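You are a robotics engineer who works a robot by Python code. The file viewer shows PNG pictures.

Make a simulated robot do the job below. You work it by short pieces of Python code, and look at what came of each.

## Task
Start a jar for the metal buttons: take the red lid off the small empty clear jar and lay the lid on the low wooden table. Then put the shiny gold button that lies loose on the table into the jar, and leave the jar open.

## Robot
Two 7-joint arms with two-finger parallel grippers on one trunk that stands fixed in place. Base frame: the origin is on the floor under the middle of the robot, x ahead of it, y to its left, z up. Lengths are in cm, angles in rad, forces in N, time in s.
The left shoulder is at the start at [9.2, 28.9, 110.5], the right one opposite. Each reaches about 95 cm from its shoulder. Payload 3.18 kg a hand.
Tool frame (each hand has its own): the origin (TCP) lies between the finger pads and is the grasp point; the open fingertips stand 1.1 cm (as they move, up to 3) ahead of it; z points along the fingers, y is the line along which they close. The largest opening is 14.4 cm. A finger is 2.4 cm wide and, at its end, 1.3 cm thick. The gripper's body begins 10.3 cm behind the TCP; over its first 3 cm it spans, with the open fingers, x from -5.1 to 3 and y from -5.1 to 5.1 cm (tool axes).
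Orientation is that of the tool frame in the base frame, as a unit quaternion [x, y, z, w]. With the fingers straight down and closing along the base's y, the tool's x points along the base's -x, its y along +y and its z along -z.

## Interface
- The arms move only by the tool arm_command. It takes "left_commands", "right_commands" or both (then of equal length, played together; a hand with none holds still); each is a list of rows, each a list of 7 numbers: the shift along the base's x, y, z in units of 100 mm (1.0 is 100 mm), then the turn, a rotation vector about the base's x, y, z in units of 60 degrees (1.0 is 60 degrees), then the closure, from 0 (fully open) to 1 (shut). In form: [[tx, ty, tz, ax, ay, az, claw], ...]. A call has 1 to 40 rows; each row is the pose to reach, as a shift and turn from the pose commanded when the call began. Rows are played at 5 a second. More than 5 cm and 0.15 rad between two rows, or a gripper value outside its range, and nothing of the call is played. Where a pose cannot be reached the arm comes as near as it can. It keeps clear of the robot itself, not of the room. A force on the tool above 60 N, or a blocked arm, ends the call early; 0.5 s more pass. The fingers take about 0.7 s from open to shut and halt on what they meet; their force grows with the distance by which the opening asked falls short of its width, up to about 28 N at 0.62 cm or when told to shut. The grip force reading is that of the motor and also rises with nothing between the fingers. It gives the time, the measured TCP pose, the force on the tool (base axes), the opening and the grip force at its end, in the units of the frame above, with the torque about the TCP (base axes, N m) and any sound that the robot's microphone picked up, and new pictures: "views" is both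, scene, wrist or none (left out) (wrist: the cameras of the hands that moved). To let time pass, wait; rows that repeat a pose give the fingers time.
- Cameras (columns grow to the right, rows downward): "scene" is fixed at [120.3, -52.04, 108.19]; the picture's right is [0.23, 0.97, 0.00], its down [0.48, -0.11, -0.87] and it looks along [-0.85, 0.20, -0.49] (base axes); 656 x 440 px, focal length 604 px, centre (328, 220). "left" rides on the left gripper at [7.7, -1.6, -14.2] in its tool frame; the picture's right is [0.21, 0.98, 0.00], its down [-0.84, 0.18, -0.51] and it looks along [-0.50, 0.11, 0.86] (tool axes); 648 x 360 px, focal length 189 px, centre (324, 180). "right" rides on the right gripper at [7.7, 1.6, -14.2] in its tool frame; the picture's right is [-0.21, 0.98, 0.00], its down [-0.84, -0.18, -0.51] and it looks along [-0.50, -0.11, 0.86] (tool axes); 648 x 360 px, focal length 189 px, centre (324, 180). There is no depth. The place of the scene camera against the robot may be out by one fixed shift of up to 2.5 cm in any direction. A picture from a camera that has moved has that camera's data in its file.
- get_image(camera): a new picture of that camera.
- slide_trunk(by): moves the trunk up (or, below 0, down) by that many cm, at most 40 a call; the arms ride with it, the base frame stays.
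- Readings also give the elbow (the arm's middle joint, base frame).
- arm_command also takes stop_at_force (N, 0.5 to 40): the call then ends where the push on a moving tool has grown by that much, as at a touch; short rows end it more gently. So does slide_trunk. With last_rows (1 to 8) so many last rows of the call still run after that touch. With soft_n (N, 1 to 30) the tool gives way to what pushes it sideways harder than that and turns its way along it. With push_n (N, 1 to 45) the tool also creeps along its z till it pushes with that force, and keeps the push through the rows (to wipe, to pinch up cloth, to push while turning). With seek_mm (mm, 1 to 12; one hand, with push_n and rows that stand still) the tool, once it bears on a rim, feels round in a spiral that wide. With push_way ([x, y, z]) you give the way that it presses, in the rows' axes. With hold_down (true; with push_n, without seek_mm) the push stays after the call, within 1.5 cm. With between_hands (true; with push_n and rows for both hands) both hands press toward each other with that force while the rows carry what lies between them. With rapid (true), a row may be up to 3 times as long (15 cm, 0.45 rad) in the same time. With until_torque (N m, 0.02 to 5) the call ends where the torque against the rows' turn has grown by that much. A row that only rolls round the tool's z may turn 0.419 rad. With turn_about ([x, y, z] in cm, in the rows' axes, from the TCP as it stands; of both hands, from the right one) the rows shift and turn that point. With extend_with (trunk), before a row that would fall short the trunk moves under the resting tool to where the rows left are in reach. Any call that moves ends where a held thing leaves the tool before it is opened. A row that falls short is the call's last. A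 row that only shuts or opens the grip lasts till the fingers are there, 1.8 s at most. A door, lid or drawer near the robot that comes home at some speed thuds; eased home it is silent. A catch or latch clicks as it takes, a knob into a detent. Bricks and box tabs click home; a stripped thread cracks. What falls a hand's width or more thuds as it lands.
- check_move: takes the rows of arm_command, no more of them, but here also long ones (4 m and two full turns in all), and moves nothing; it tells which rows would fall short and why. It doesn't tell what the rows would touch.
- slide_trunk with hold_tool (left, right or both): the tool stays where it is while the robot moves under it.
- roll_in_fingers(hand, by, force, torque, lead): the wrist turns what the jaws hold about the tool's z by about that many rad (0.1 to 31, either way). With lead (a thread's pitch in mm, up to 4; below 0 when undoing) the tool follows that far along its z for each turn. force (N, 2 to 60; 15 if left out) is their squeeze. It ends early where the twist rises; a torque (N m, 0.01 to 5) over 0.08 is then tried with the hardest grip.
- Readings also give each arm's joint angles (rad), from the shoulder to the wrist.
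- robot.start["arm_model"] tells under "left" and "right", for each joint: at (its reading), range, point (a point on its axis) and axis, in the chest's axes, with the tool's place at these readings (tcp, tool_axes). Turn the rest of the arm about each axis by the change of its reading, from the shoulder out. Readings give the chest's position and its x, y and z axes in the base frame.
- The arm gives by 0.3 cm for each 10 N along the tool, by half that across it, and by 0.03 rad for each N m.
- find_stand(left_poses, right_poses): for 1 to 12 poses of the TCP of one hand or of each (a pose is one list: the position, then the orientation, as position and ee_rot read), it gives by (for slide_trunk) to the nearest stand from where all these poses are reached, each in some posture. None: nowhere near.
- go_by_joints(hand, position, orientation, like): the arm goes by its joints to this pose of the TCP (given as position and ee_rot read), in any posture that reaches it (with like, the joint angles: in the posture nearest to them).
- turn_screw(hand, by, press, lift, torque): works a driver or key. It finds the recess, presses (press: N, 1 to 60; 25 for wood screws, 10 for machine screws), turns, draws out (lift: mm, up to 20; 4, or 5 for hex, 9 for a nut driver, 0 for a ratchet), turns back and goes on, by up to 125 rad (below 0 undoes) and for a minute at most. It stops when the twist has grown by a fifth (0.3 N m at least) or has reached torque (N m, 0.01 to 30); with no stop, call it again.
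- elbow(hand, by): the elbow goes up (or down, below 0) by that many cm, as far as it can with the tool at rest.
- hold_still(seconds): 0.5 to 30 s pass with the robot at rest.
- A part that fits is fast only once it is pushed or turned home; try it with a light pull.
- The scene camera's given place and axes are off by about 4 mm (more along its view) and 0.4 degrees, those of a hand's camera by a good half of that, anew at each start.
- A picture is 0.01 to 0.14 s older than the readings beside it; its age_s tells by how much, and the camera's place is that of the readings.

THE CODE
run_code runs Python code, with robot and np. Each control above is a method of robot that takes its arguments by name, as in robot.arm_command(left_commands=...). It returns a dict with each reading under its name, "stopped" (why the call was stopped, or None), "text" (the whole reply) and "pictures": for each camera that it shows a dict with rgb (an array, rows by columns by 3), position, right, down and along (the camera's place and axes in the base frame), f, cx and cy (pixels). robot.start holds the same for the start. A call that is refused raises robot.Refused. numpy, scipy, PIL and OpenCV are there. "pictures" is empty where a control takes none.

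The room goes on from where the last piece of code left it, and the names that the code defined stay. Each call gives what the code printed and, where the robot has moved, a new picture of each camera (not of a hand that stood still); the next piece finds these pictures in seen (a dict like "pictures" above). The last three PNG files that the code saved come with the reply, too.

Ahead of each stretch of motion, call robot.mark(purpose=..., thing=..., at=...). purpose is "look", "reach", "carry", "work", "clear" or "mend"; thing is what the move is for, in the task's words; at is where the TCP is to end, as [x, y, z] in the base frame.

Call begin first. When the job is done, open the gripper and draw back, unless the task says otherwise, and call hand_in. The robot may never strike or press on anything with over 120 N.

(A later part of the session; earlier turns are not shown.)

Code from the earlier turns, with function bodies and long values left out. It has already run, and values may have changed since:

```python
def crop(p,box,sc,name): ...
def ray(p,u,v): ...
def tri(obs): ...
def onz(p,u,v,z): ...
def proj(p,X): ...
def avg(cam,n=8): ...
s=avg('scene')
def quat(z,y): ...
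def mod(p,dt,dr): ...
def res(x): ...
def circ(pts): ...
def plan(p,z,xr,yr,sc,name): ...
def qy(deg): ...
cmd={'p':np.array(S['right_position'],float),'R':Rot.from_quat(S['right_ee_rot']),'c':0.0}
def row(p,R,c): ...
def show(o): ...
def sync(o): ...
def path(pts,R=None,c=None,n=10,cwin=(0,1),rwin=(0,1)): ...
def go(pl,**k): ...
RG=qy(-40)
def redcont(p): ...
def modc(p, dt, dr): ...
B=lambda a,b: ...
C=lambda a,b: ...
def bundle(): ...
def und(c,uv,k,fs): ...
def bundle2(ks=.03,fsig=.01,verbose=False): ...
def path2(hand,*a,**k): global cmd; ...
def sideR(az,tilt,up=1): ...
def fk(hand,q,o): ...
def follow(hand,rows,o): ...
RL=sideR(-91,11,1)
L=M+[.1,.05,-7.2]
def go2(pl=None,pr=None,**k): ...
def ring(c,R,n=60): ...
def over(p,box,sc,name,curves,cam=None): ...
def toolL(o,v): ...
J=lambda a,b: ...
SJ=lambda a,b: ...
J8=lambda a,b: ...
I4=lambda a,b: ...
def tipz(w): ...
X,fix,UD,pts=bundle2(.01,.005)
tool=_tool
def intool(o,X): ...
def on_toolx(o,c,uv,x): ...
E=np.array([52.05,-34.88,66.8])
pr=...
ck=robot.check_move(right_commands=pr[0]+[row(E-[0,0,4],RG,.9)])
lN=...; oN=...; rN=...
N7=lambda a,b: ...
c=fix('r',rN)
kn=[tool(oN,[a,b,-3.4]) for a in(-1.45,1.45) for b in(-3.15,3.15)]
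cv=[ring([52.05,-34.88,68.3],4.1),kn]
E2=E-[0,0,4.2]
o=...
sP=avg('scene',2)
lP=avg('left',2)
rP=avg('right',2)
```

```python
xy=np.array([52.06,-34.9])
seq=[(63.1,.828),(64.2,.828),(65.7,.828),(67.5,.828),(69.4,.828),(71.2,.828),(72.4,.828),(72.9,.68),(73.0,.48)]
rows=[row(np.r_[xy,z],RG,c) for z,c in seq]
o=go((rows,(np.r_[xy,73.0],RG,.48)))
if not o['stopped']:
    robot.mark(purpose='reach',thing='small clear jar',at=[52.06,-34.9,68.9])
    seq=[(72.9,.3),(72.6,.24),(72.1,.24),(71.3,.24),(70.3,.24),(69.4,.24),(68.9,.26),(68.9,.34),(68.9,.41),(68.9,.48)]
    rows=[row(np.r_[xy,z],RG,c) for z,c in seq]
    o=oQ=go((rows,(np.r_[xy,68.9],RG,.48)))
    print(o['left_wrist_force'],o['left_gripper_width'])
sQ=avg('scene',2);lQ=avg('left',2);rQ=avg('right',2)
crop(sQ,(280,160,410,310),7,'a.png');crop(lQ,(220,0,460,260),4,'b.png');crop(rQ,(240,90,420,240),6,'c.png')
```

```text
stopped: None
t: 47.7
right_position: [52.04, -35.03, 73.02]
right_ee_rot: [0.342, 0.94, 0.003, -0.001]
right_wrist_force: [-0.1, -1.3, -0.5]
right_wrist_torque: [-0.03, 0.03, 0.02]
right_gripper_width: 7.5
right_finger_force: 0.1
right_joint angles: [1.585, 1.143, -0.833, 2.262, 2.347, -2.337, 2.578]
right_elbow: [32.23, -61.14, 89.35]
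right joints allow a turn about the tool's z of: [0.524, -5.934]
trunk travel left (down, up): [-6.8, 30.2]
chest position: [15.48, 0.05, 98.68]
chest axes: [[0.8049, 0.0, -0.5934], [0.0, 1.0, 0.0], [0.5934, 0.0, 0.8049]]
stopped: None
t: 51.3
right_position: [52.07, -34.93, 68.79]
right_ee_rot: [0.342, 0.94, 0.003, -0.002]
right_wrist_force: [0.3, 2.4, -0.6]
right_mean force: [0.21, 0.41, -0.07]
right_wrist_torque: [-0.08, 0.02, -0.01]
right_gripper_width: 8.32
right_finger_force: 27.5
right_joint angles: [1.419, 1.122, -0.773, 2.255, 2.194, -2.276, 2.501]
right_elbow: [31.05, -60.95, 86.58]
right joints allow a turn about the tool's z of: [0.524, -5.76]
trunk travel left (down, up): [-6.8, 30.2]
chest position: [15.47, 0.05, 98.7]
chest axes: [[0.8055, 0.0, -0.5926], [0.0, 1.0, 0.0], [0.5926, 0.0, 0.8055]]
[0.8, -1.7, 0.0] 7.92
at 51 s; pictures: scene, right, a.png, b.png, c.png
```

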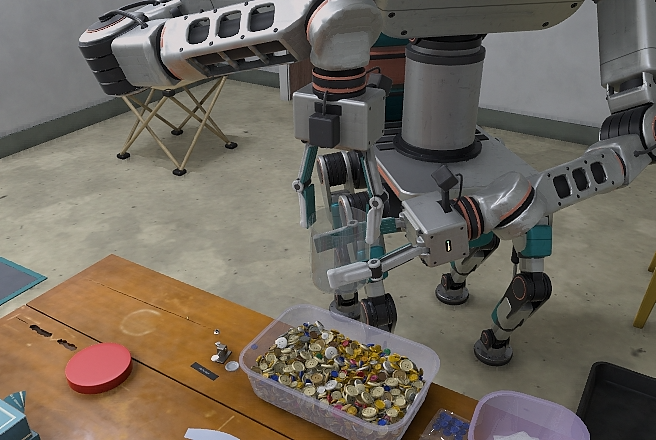

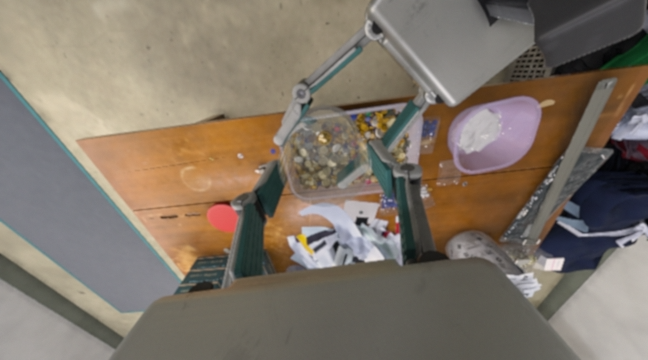

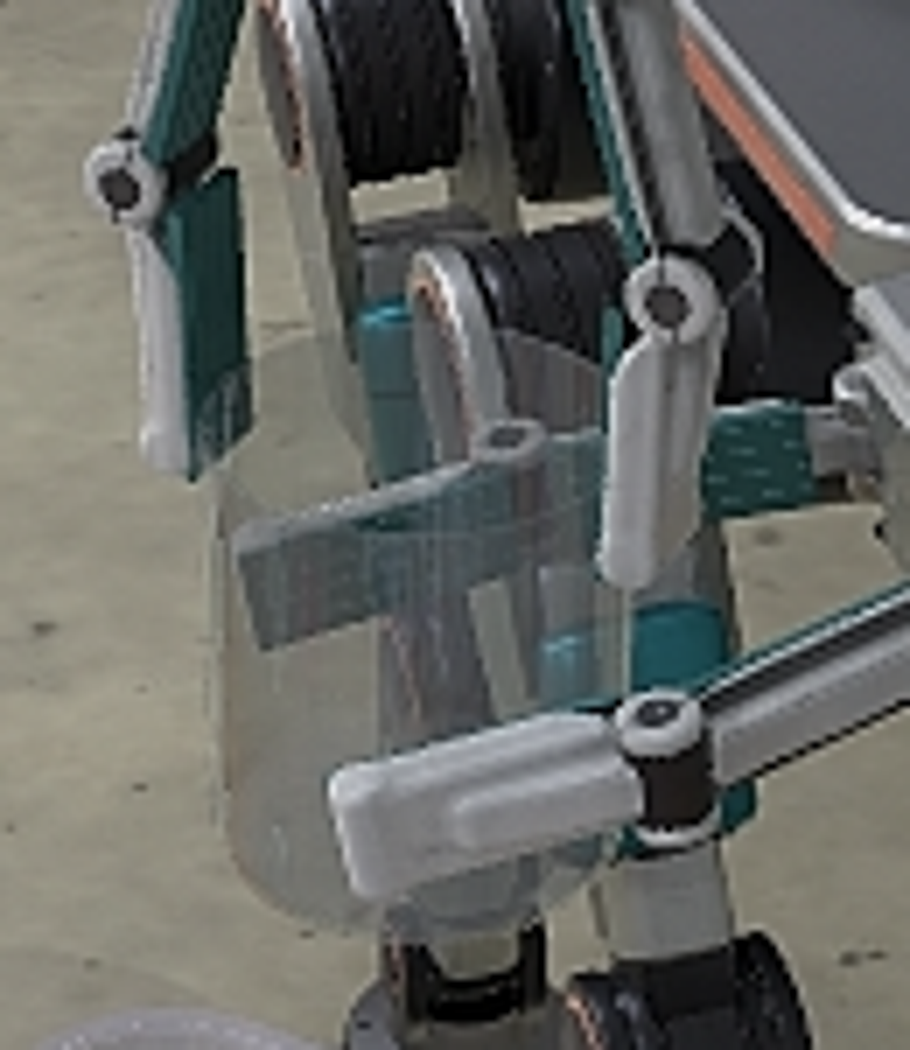

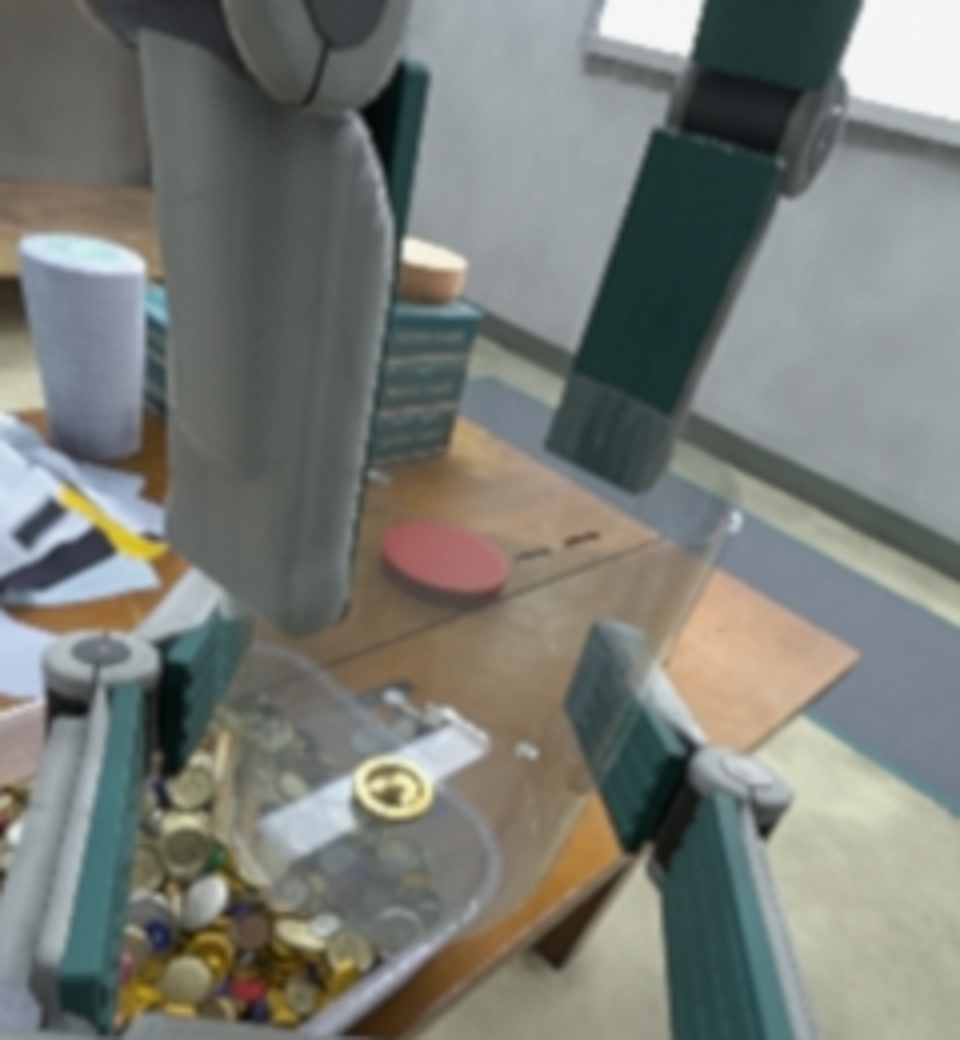

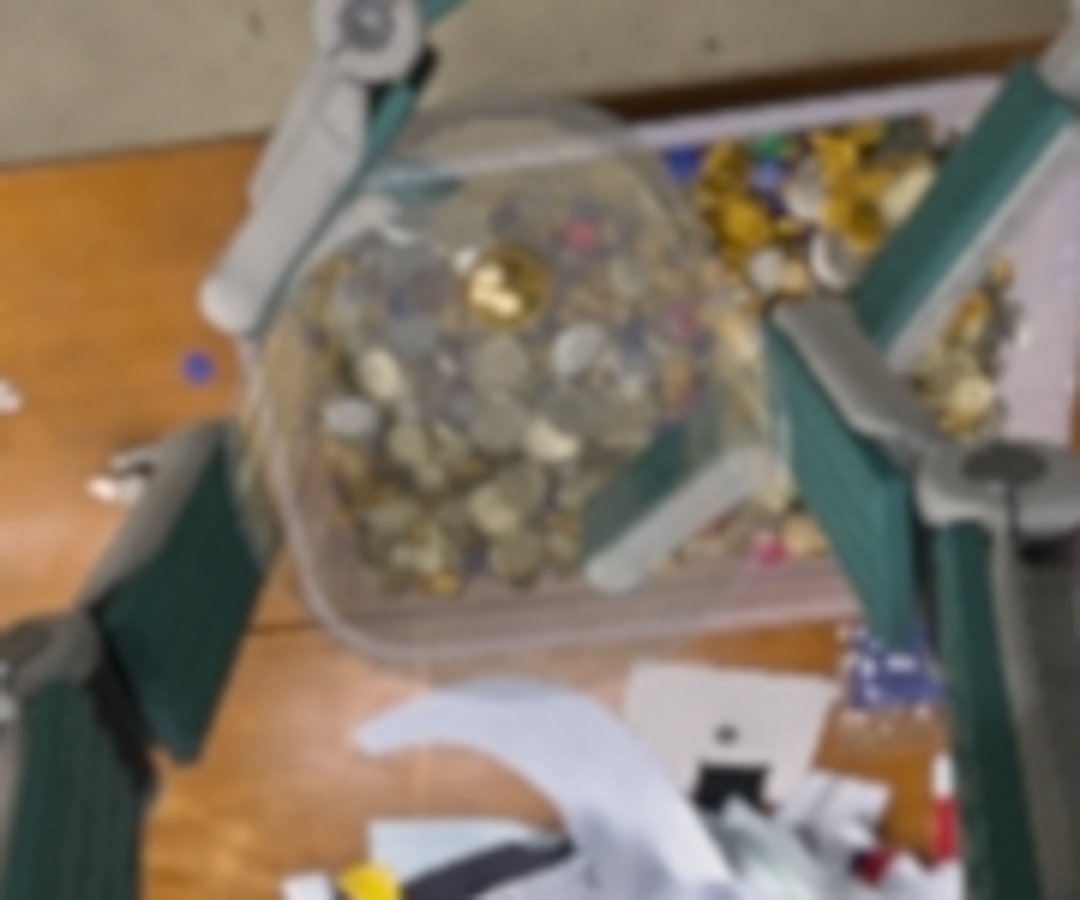

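```python
Lb=L+[0,9,0.5]
robot.mark(purpose='clear',thing='small clear jar',at=list(Lb))
pl=path2('left',[Lb],RL,.15,n=5,cwin=(0,.01))
pl=([[0,0,0,0,0,0,.25]]+pl[0],pl[1])
o=go2(pl=pl)
H=np.array([33.9,-67.85,56.1])
pr=path2('right',[[46,-47,68.6],[36.5,-63.8,64],[33.9,-67.85,58.5],H],n=17)
ck=robot.check_move(right_commands=pr[0]);print(ck['text'])
if 'every row' in ck['text'] and not o['stopped'] and o['right_gripper_width']>8:
    robot.mark(purpose='carry',thing='small clear jar',at=[33.9,-67.85,55.3])
    o=go(pr)
    if not o['stopped']:
        o=oR=go(([[0,0,-z/10,0,0,0,.48] for z in np.arange(.2,1.5,.17)],(H-[0,0,1.39],RG,.48)),stop_at_force=3)
sR=avg('scene',2);rR=avg('right',2)
crop(sR,(50,210,180,340),8,'a.png');crop(rR,(240,80,420,240),6,'b.png')
```

```text
stopped: None
t: 53.5
left_position: [52.19, -25.74, 62.93]
left_ee_rot: [-0.543, 0.547, -0.447, -0.453]
left_wrist_force: [-0.2, -0.1, -0.5]
left_wrist_torque: [0.01, 0.0, 0.02]
left_gripper_width: 12.26
left_finger_force: 0.1
left_joint angles: [1.237, 0.103, -1.234, 1.52, -1.714, 0.524, -1.114]
left_elbow: [38.62, 29.65, 68.17]
right_position: [52.07, -34.9, 68.77]
right_ee_rot: [0.342, 0.94, 0.003, -0.002]
right_wrist_force: [-0.3, 1.0, 0.3]
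right_wrist_torque: [0.01, 0.01, -0.01]
right_gripper_width: 8.32
right_finger_force: 27.0
right_joint angles: [1.422, 1.121, -0.777, 2.255, 2.196, -2.279, 2.505]
right_elbow: [31.3, -60.42, 86.41]
left joints allow a turn about the tool's z of: [1.92, -3.665]
trunk travel left (down, up): [-6.8, 30.2]
chest position: [15.47, 0.05, 98.7]
chest axes: [[0.8055, 0.0, -0.5926], [0.0, 1.0, 0.0], [0.5926, 0.0, 0.8055]]
every row is in reach
stopped: None
t: 57.3
right_position: [34.01, -67.91, 56.27]
right_ee_rot: [0.341, 0.94, 0.002, -0.002]
right_wrist_force: [-0.3, -1.3, -0.8]
right_wrist_torque: [-0.03, 0.0, 0.03]
right_gripper_width: 8.32
right_finger_force: 27.4
right_joint angles: [1.196, 1.943, -1.412, 1.906, 1.89, -0.831, 0.86]
right_elbow: [12.04, -63.99, 106.5]
right joints allow a turn about the tool's z of: [2.967, -3.84]
trunk travel left (down, up): [-6.8, 30.2]
chest position: [15.47, 0.05, 98.69]
chest axes: [[0.8052, 0.0, -0.5929], [0.0, 1.0, 0.0], [0.5929, -0.0001, 0.8052]]
stopped: stopped in row 6 (right hand): the force on the tool changed by as much as was asked; the commanded pose now lies on the row's line, as far along as the tool got
t: 58.9
right_position: [33.96, -67.95, 55.53]
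right_ee_rot: [0.342, 0.94, 0.003, -0.002]
right_wrist_force: [0.7, 0.4, 0.7]
right_wrist_torque: [0.0, -0.02, -0.01]
right_gripper_width: 8.32
right_finger_force: 27.0
right_joint angles: [1.189, 1.929, -1.419, 1.895, 1.88, -0.815, 0.859]
right_elbow: [12.35, -64.06, 105.87]
right joints allow a turn about the tool's z of: [2.967, -3.84]
trunk travel left (down, up): [-6.7, 30.2]
chest position: [15.47, 0.05, 98.69]
chest axes: [[0.8052, 0.0, -0.5929], [0.0, 1.0, 0.0], [0.5929, 0.0, 0.8052]]
stopped in row 6 (right hand): the force on the tool changed by as much as was asked; the commanded pose now lies on the row's line, as far along as the tool got
at 59 s; pictures: scene, right, left, a.png, b.png
```

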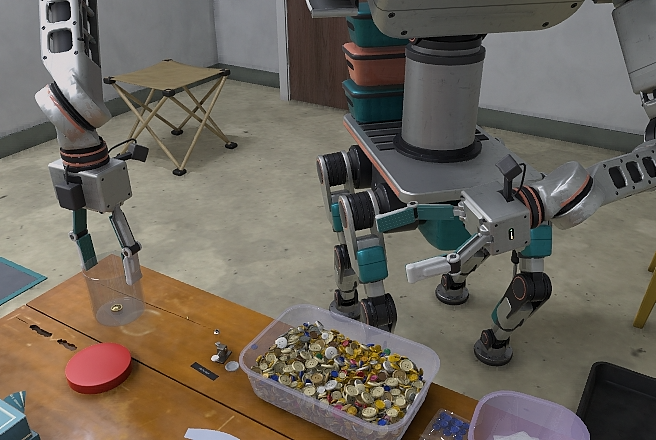

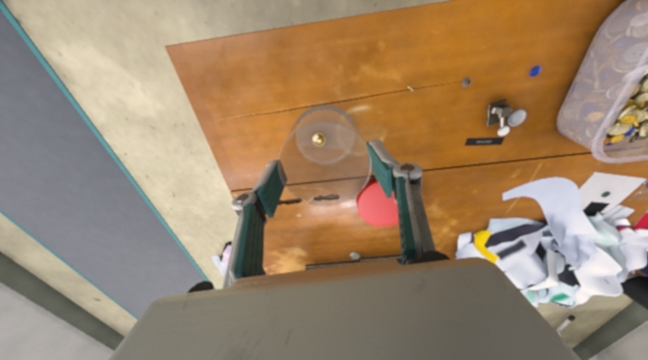

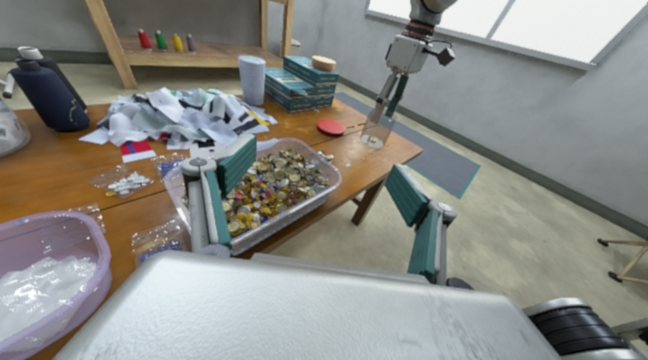

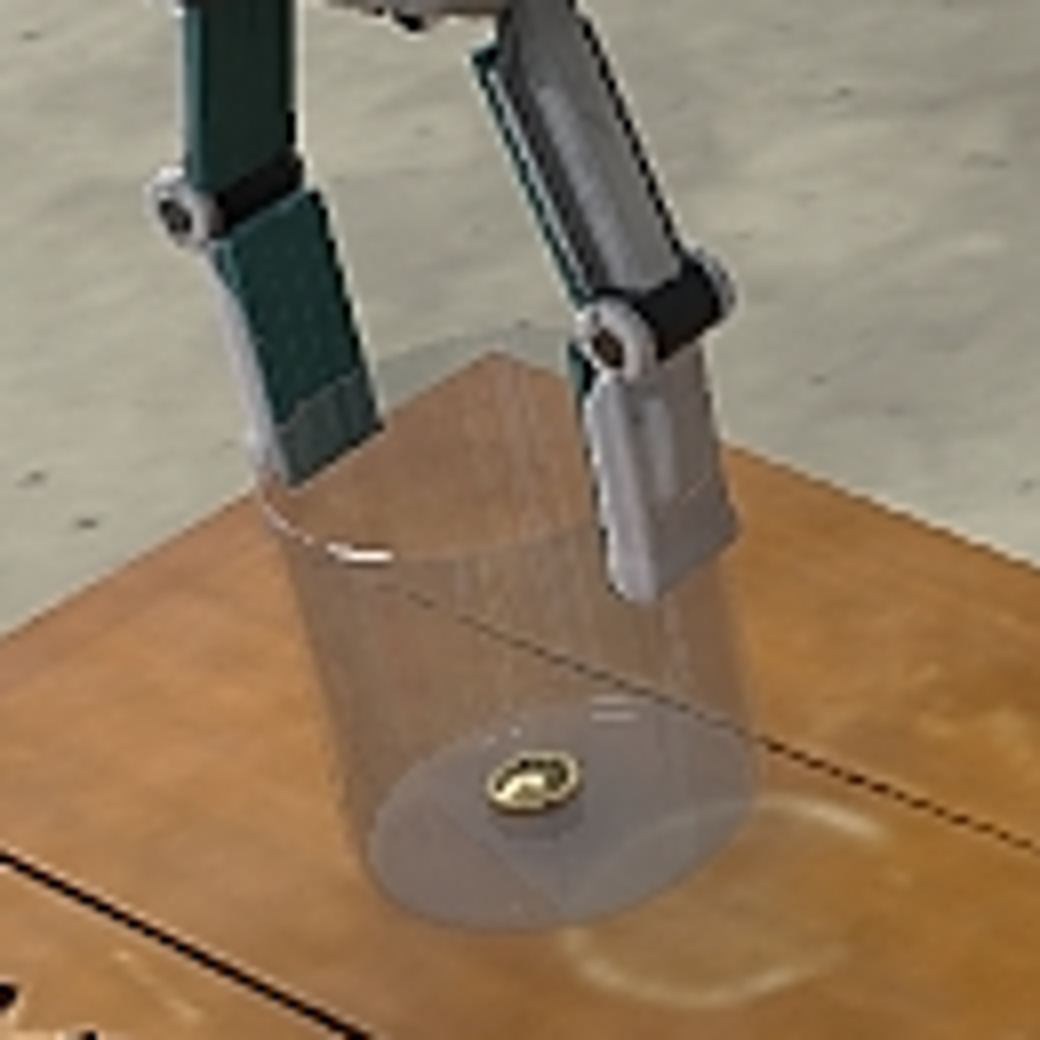

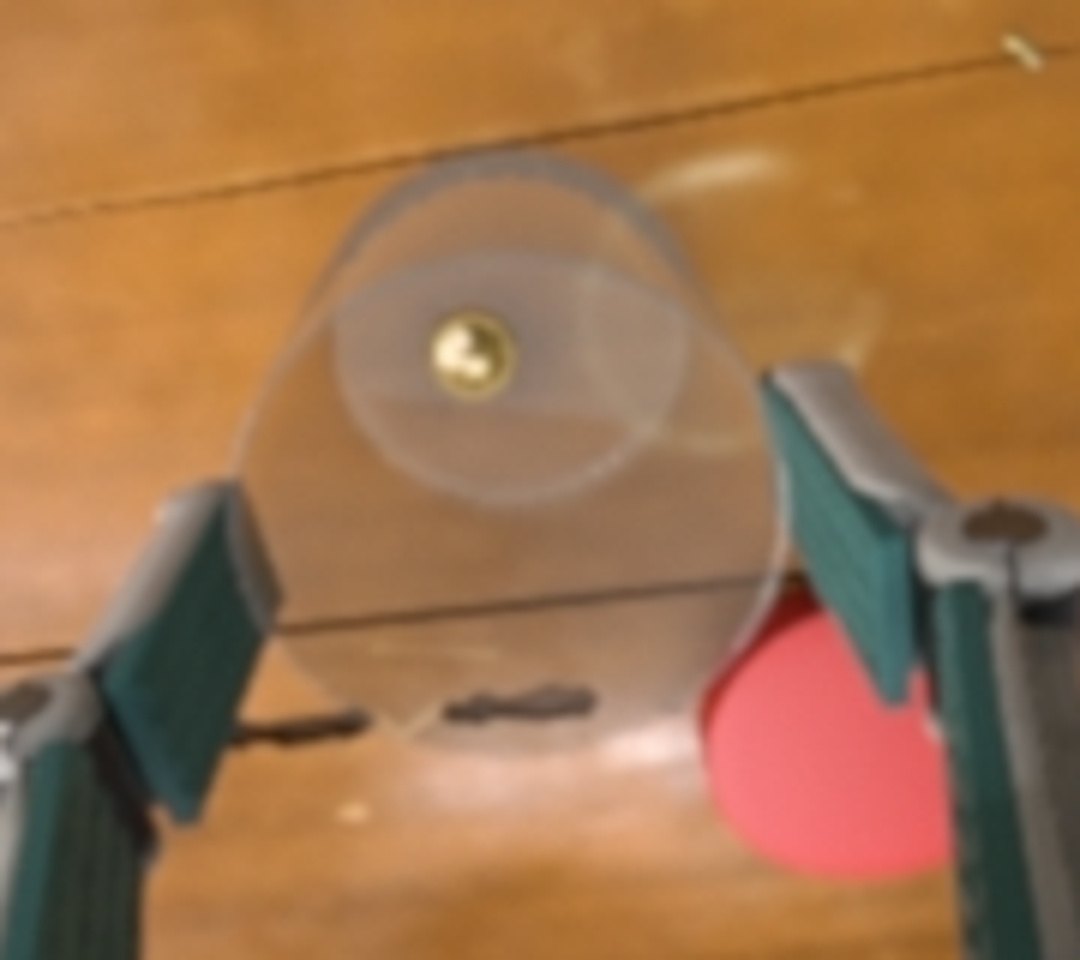

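```python
p0=cmd['p'].copy()
robot.mark(purpose='clear',thing='small clear jar',at=list(p0+[0,0,13]))
seq=[(0,.37),(0,.27),(.4,.18),(2,.1),(4.8,.03),(8,0),(11,0),(13,0)]
o=go(([[0,0,z/10,0,0,0,c] for z,c in seq],(p0+[0,0,13],cmd['R'],0)))
sZ=avg('scene',4);rZ=avg('right',2)
crop(np.vstack([s['rgb'][220:],sZ['rgb'][220:]]),(0,0,656,440),2.4,'a.png');crop(rZ,(200,60,480,240),4,'b.png')
```

```text
stopped: None
t: 61.5
right_position: [33.96, -67.81, 68.54]
right_ee_rot: [0.341, 0.94, 0.002, -0.002]
right_wrist_force: [-0.5, 0.4, 0.1]
right_wrist_torque: [0.01, 0.0, -0.03]
right_gripper_width: 14.39
right_finger_force: 0.0
right_joint angles: [1.232, 2.178, -1.225, 2.012, 2.168, -1.077, 0.813]
right_elbow: [7.6, -60.37, 113.3]
right joints allow a turn about the tool's z of: [2.967, -4.189]
trunk travel left (down, up): [-6.7, 30.2]
chest position: [15.51, 0.04, 98.83]
chest axes: [[0.8042, 0.0, -0.5943], [0.0, 1.0, 0.0001], [0.5943, -0.0001, 0.8042]]
at 62 s; pictures: scene, right, a.png, b.png
```

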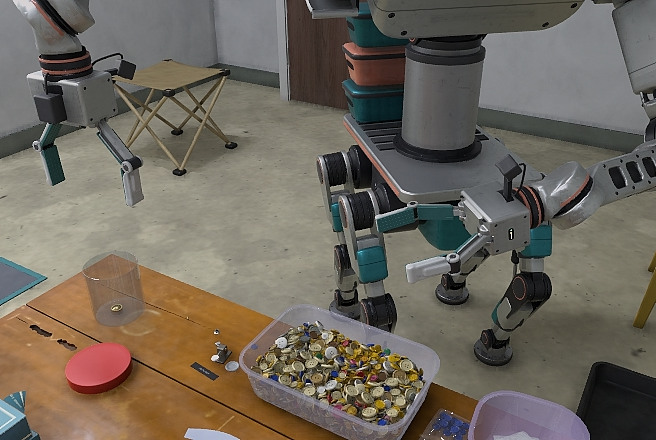

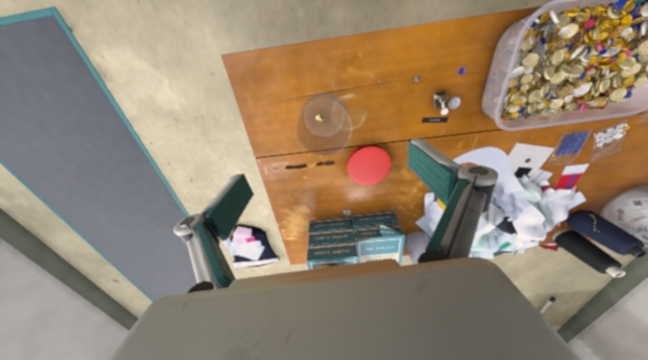

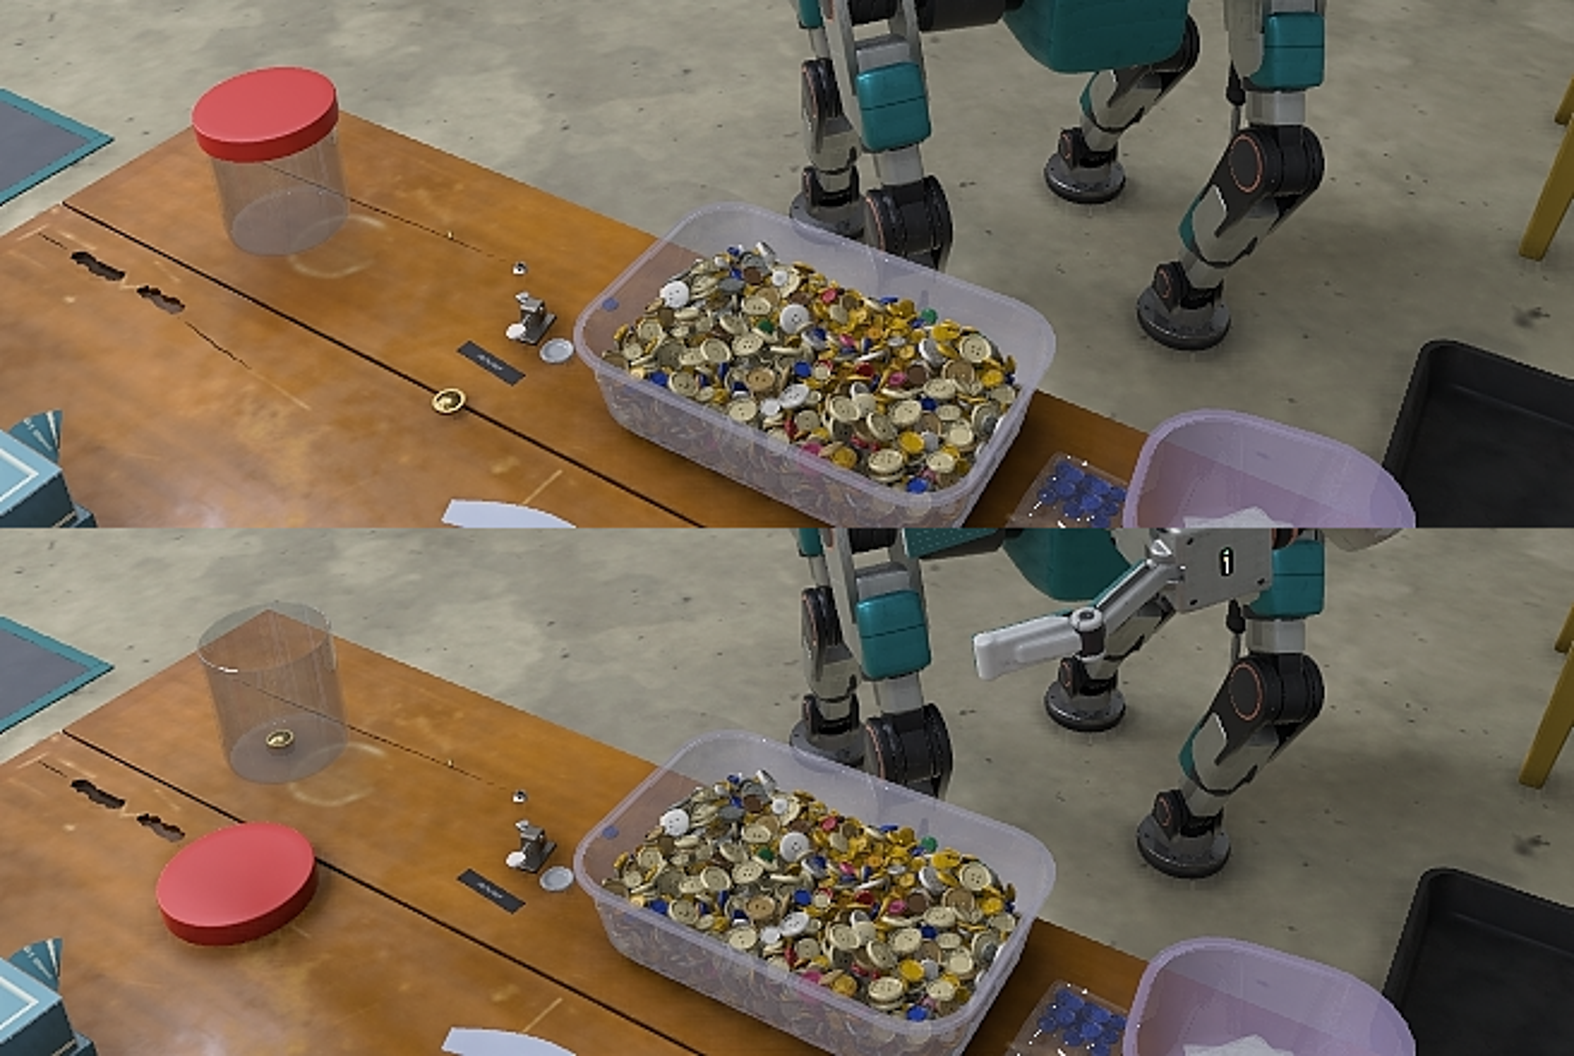

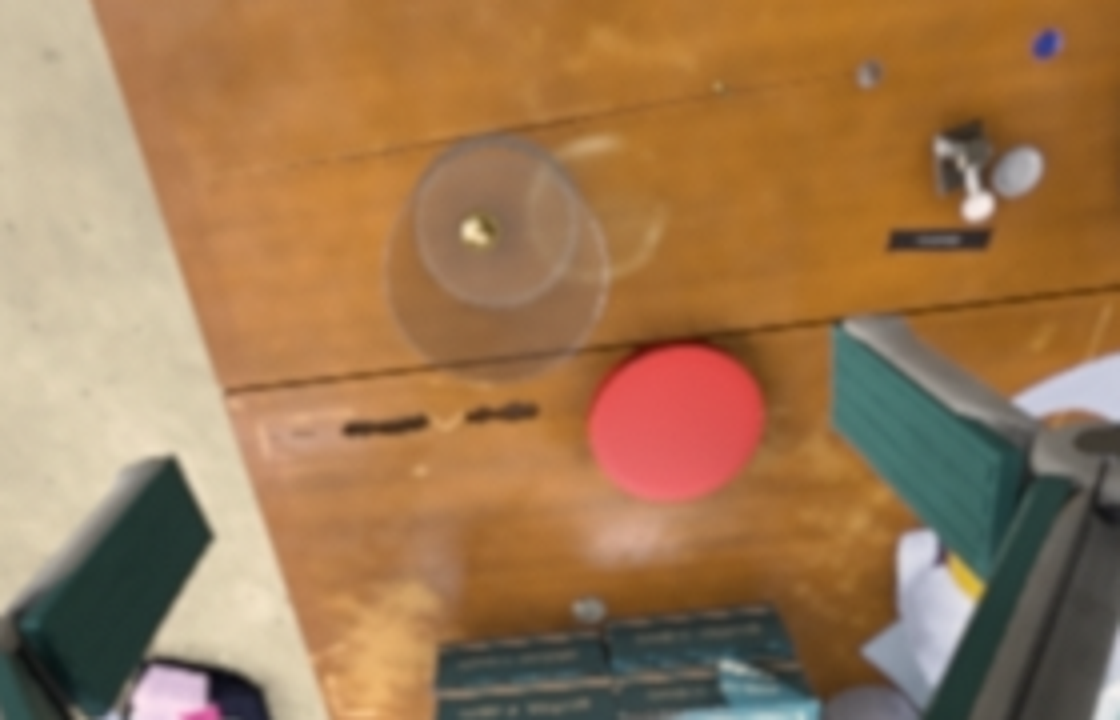

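Request:
hand_in()

```text
Handed in.
```

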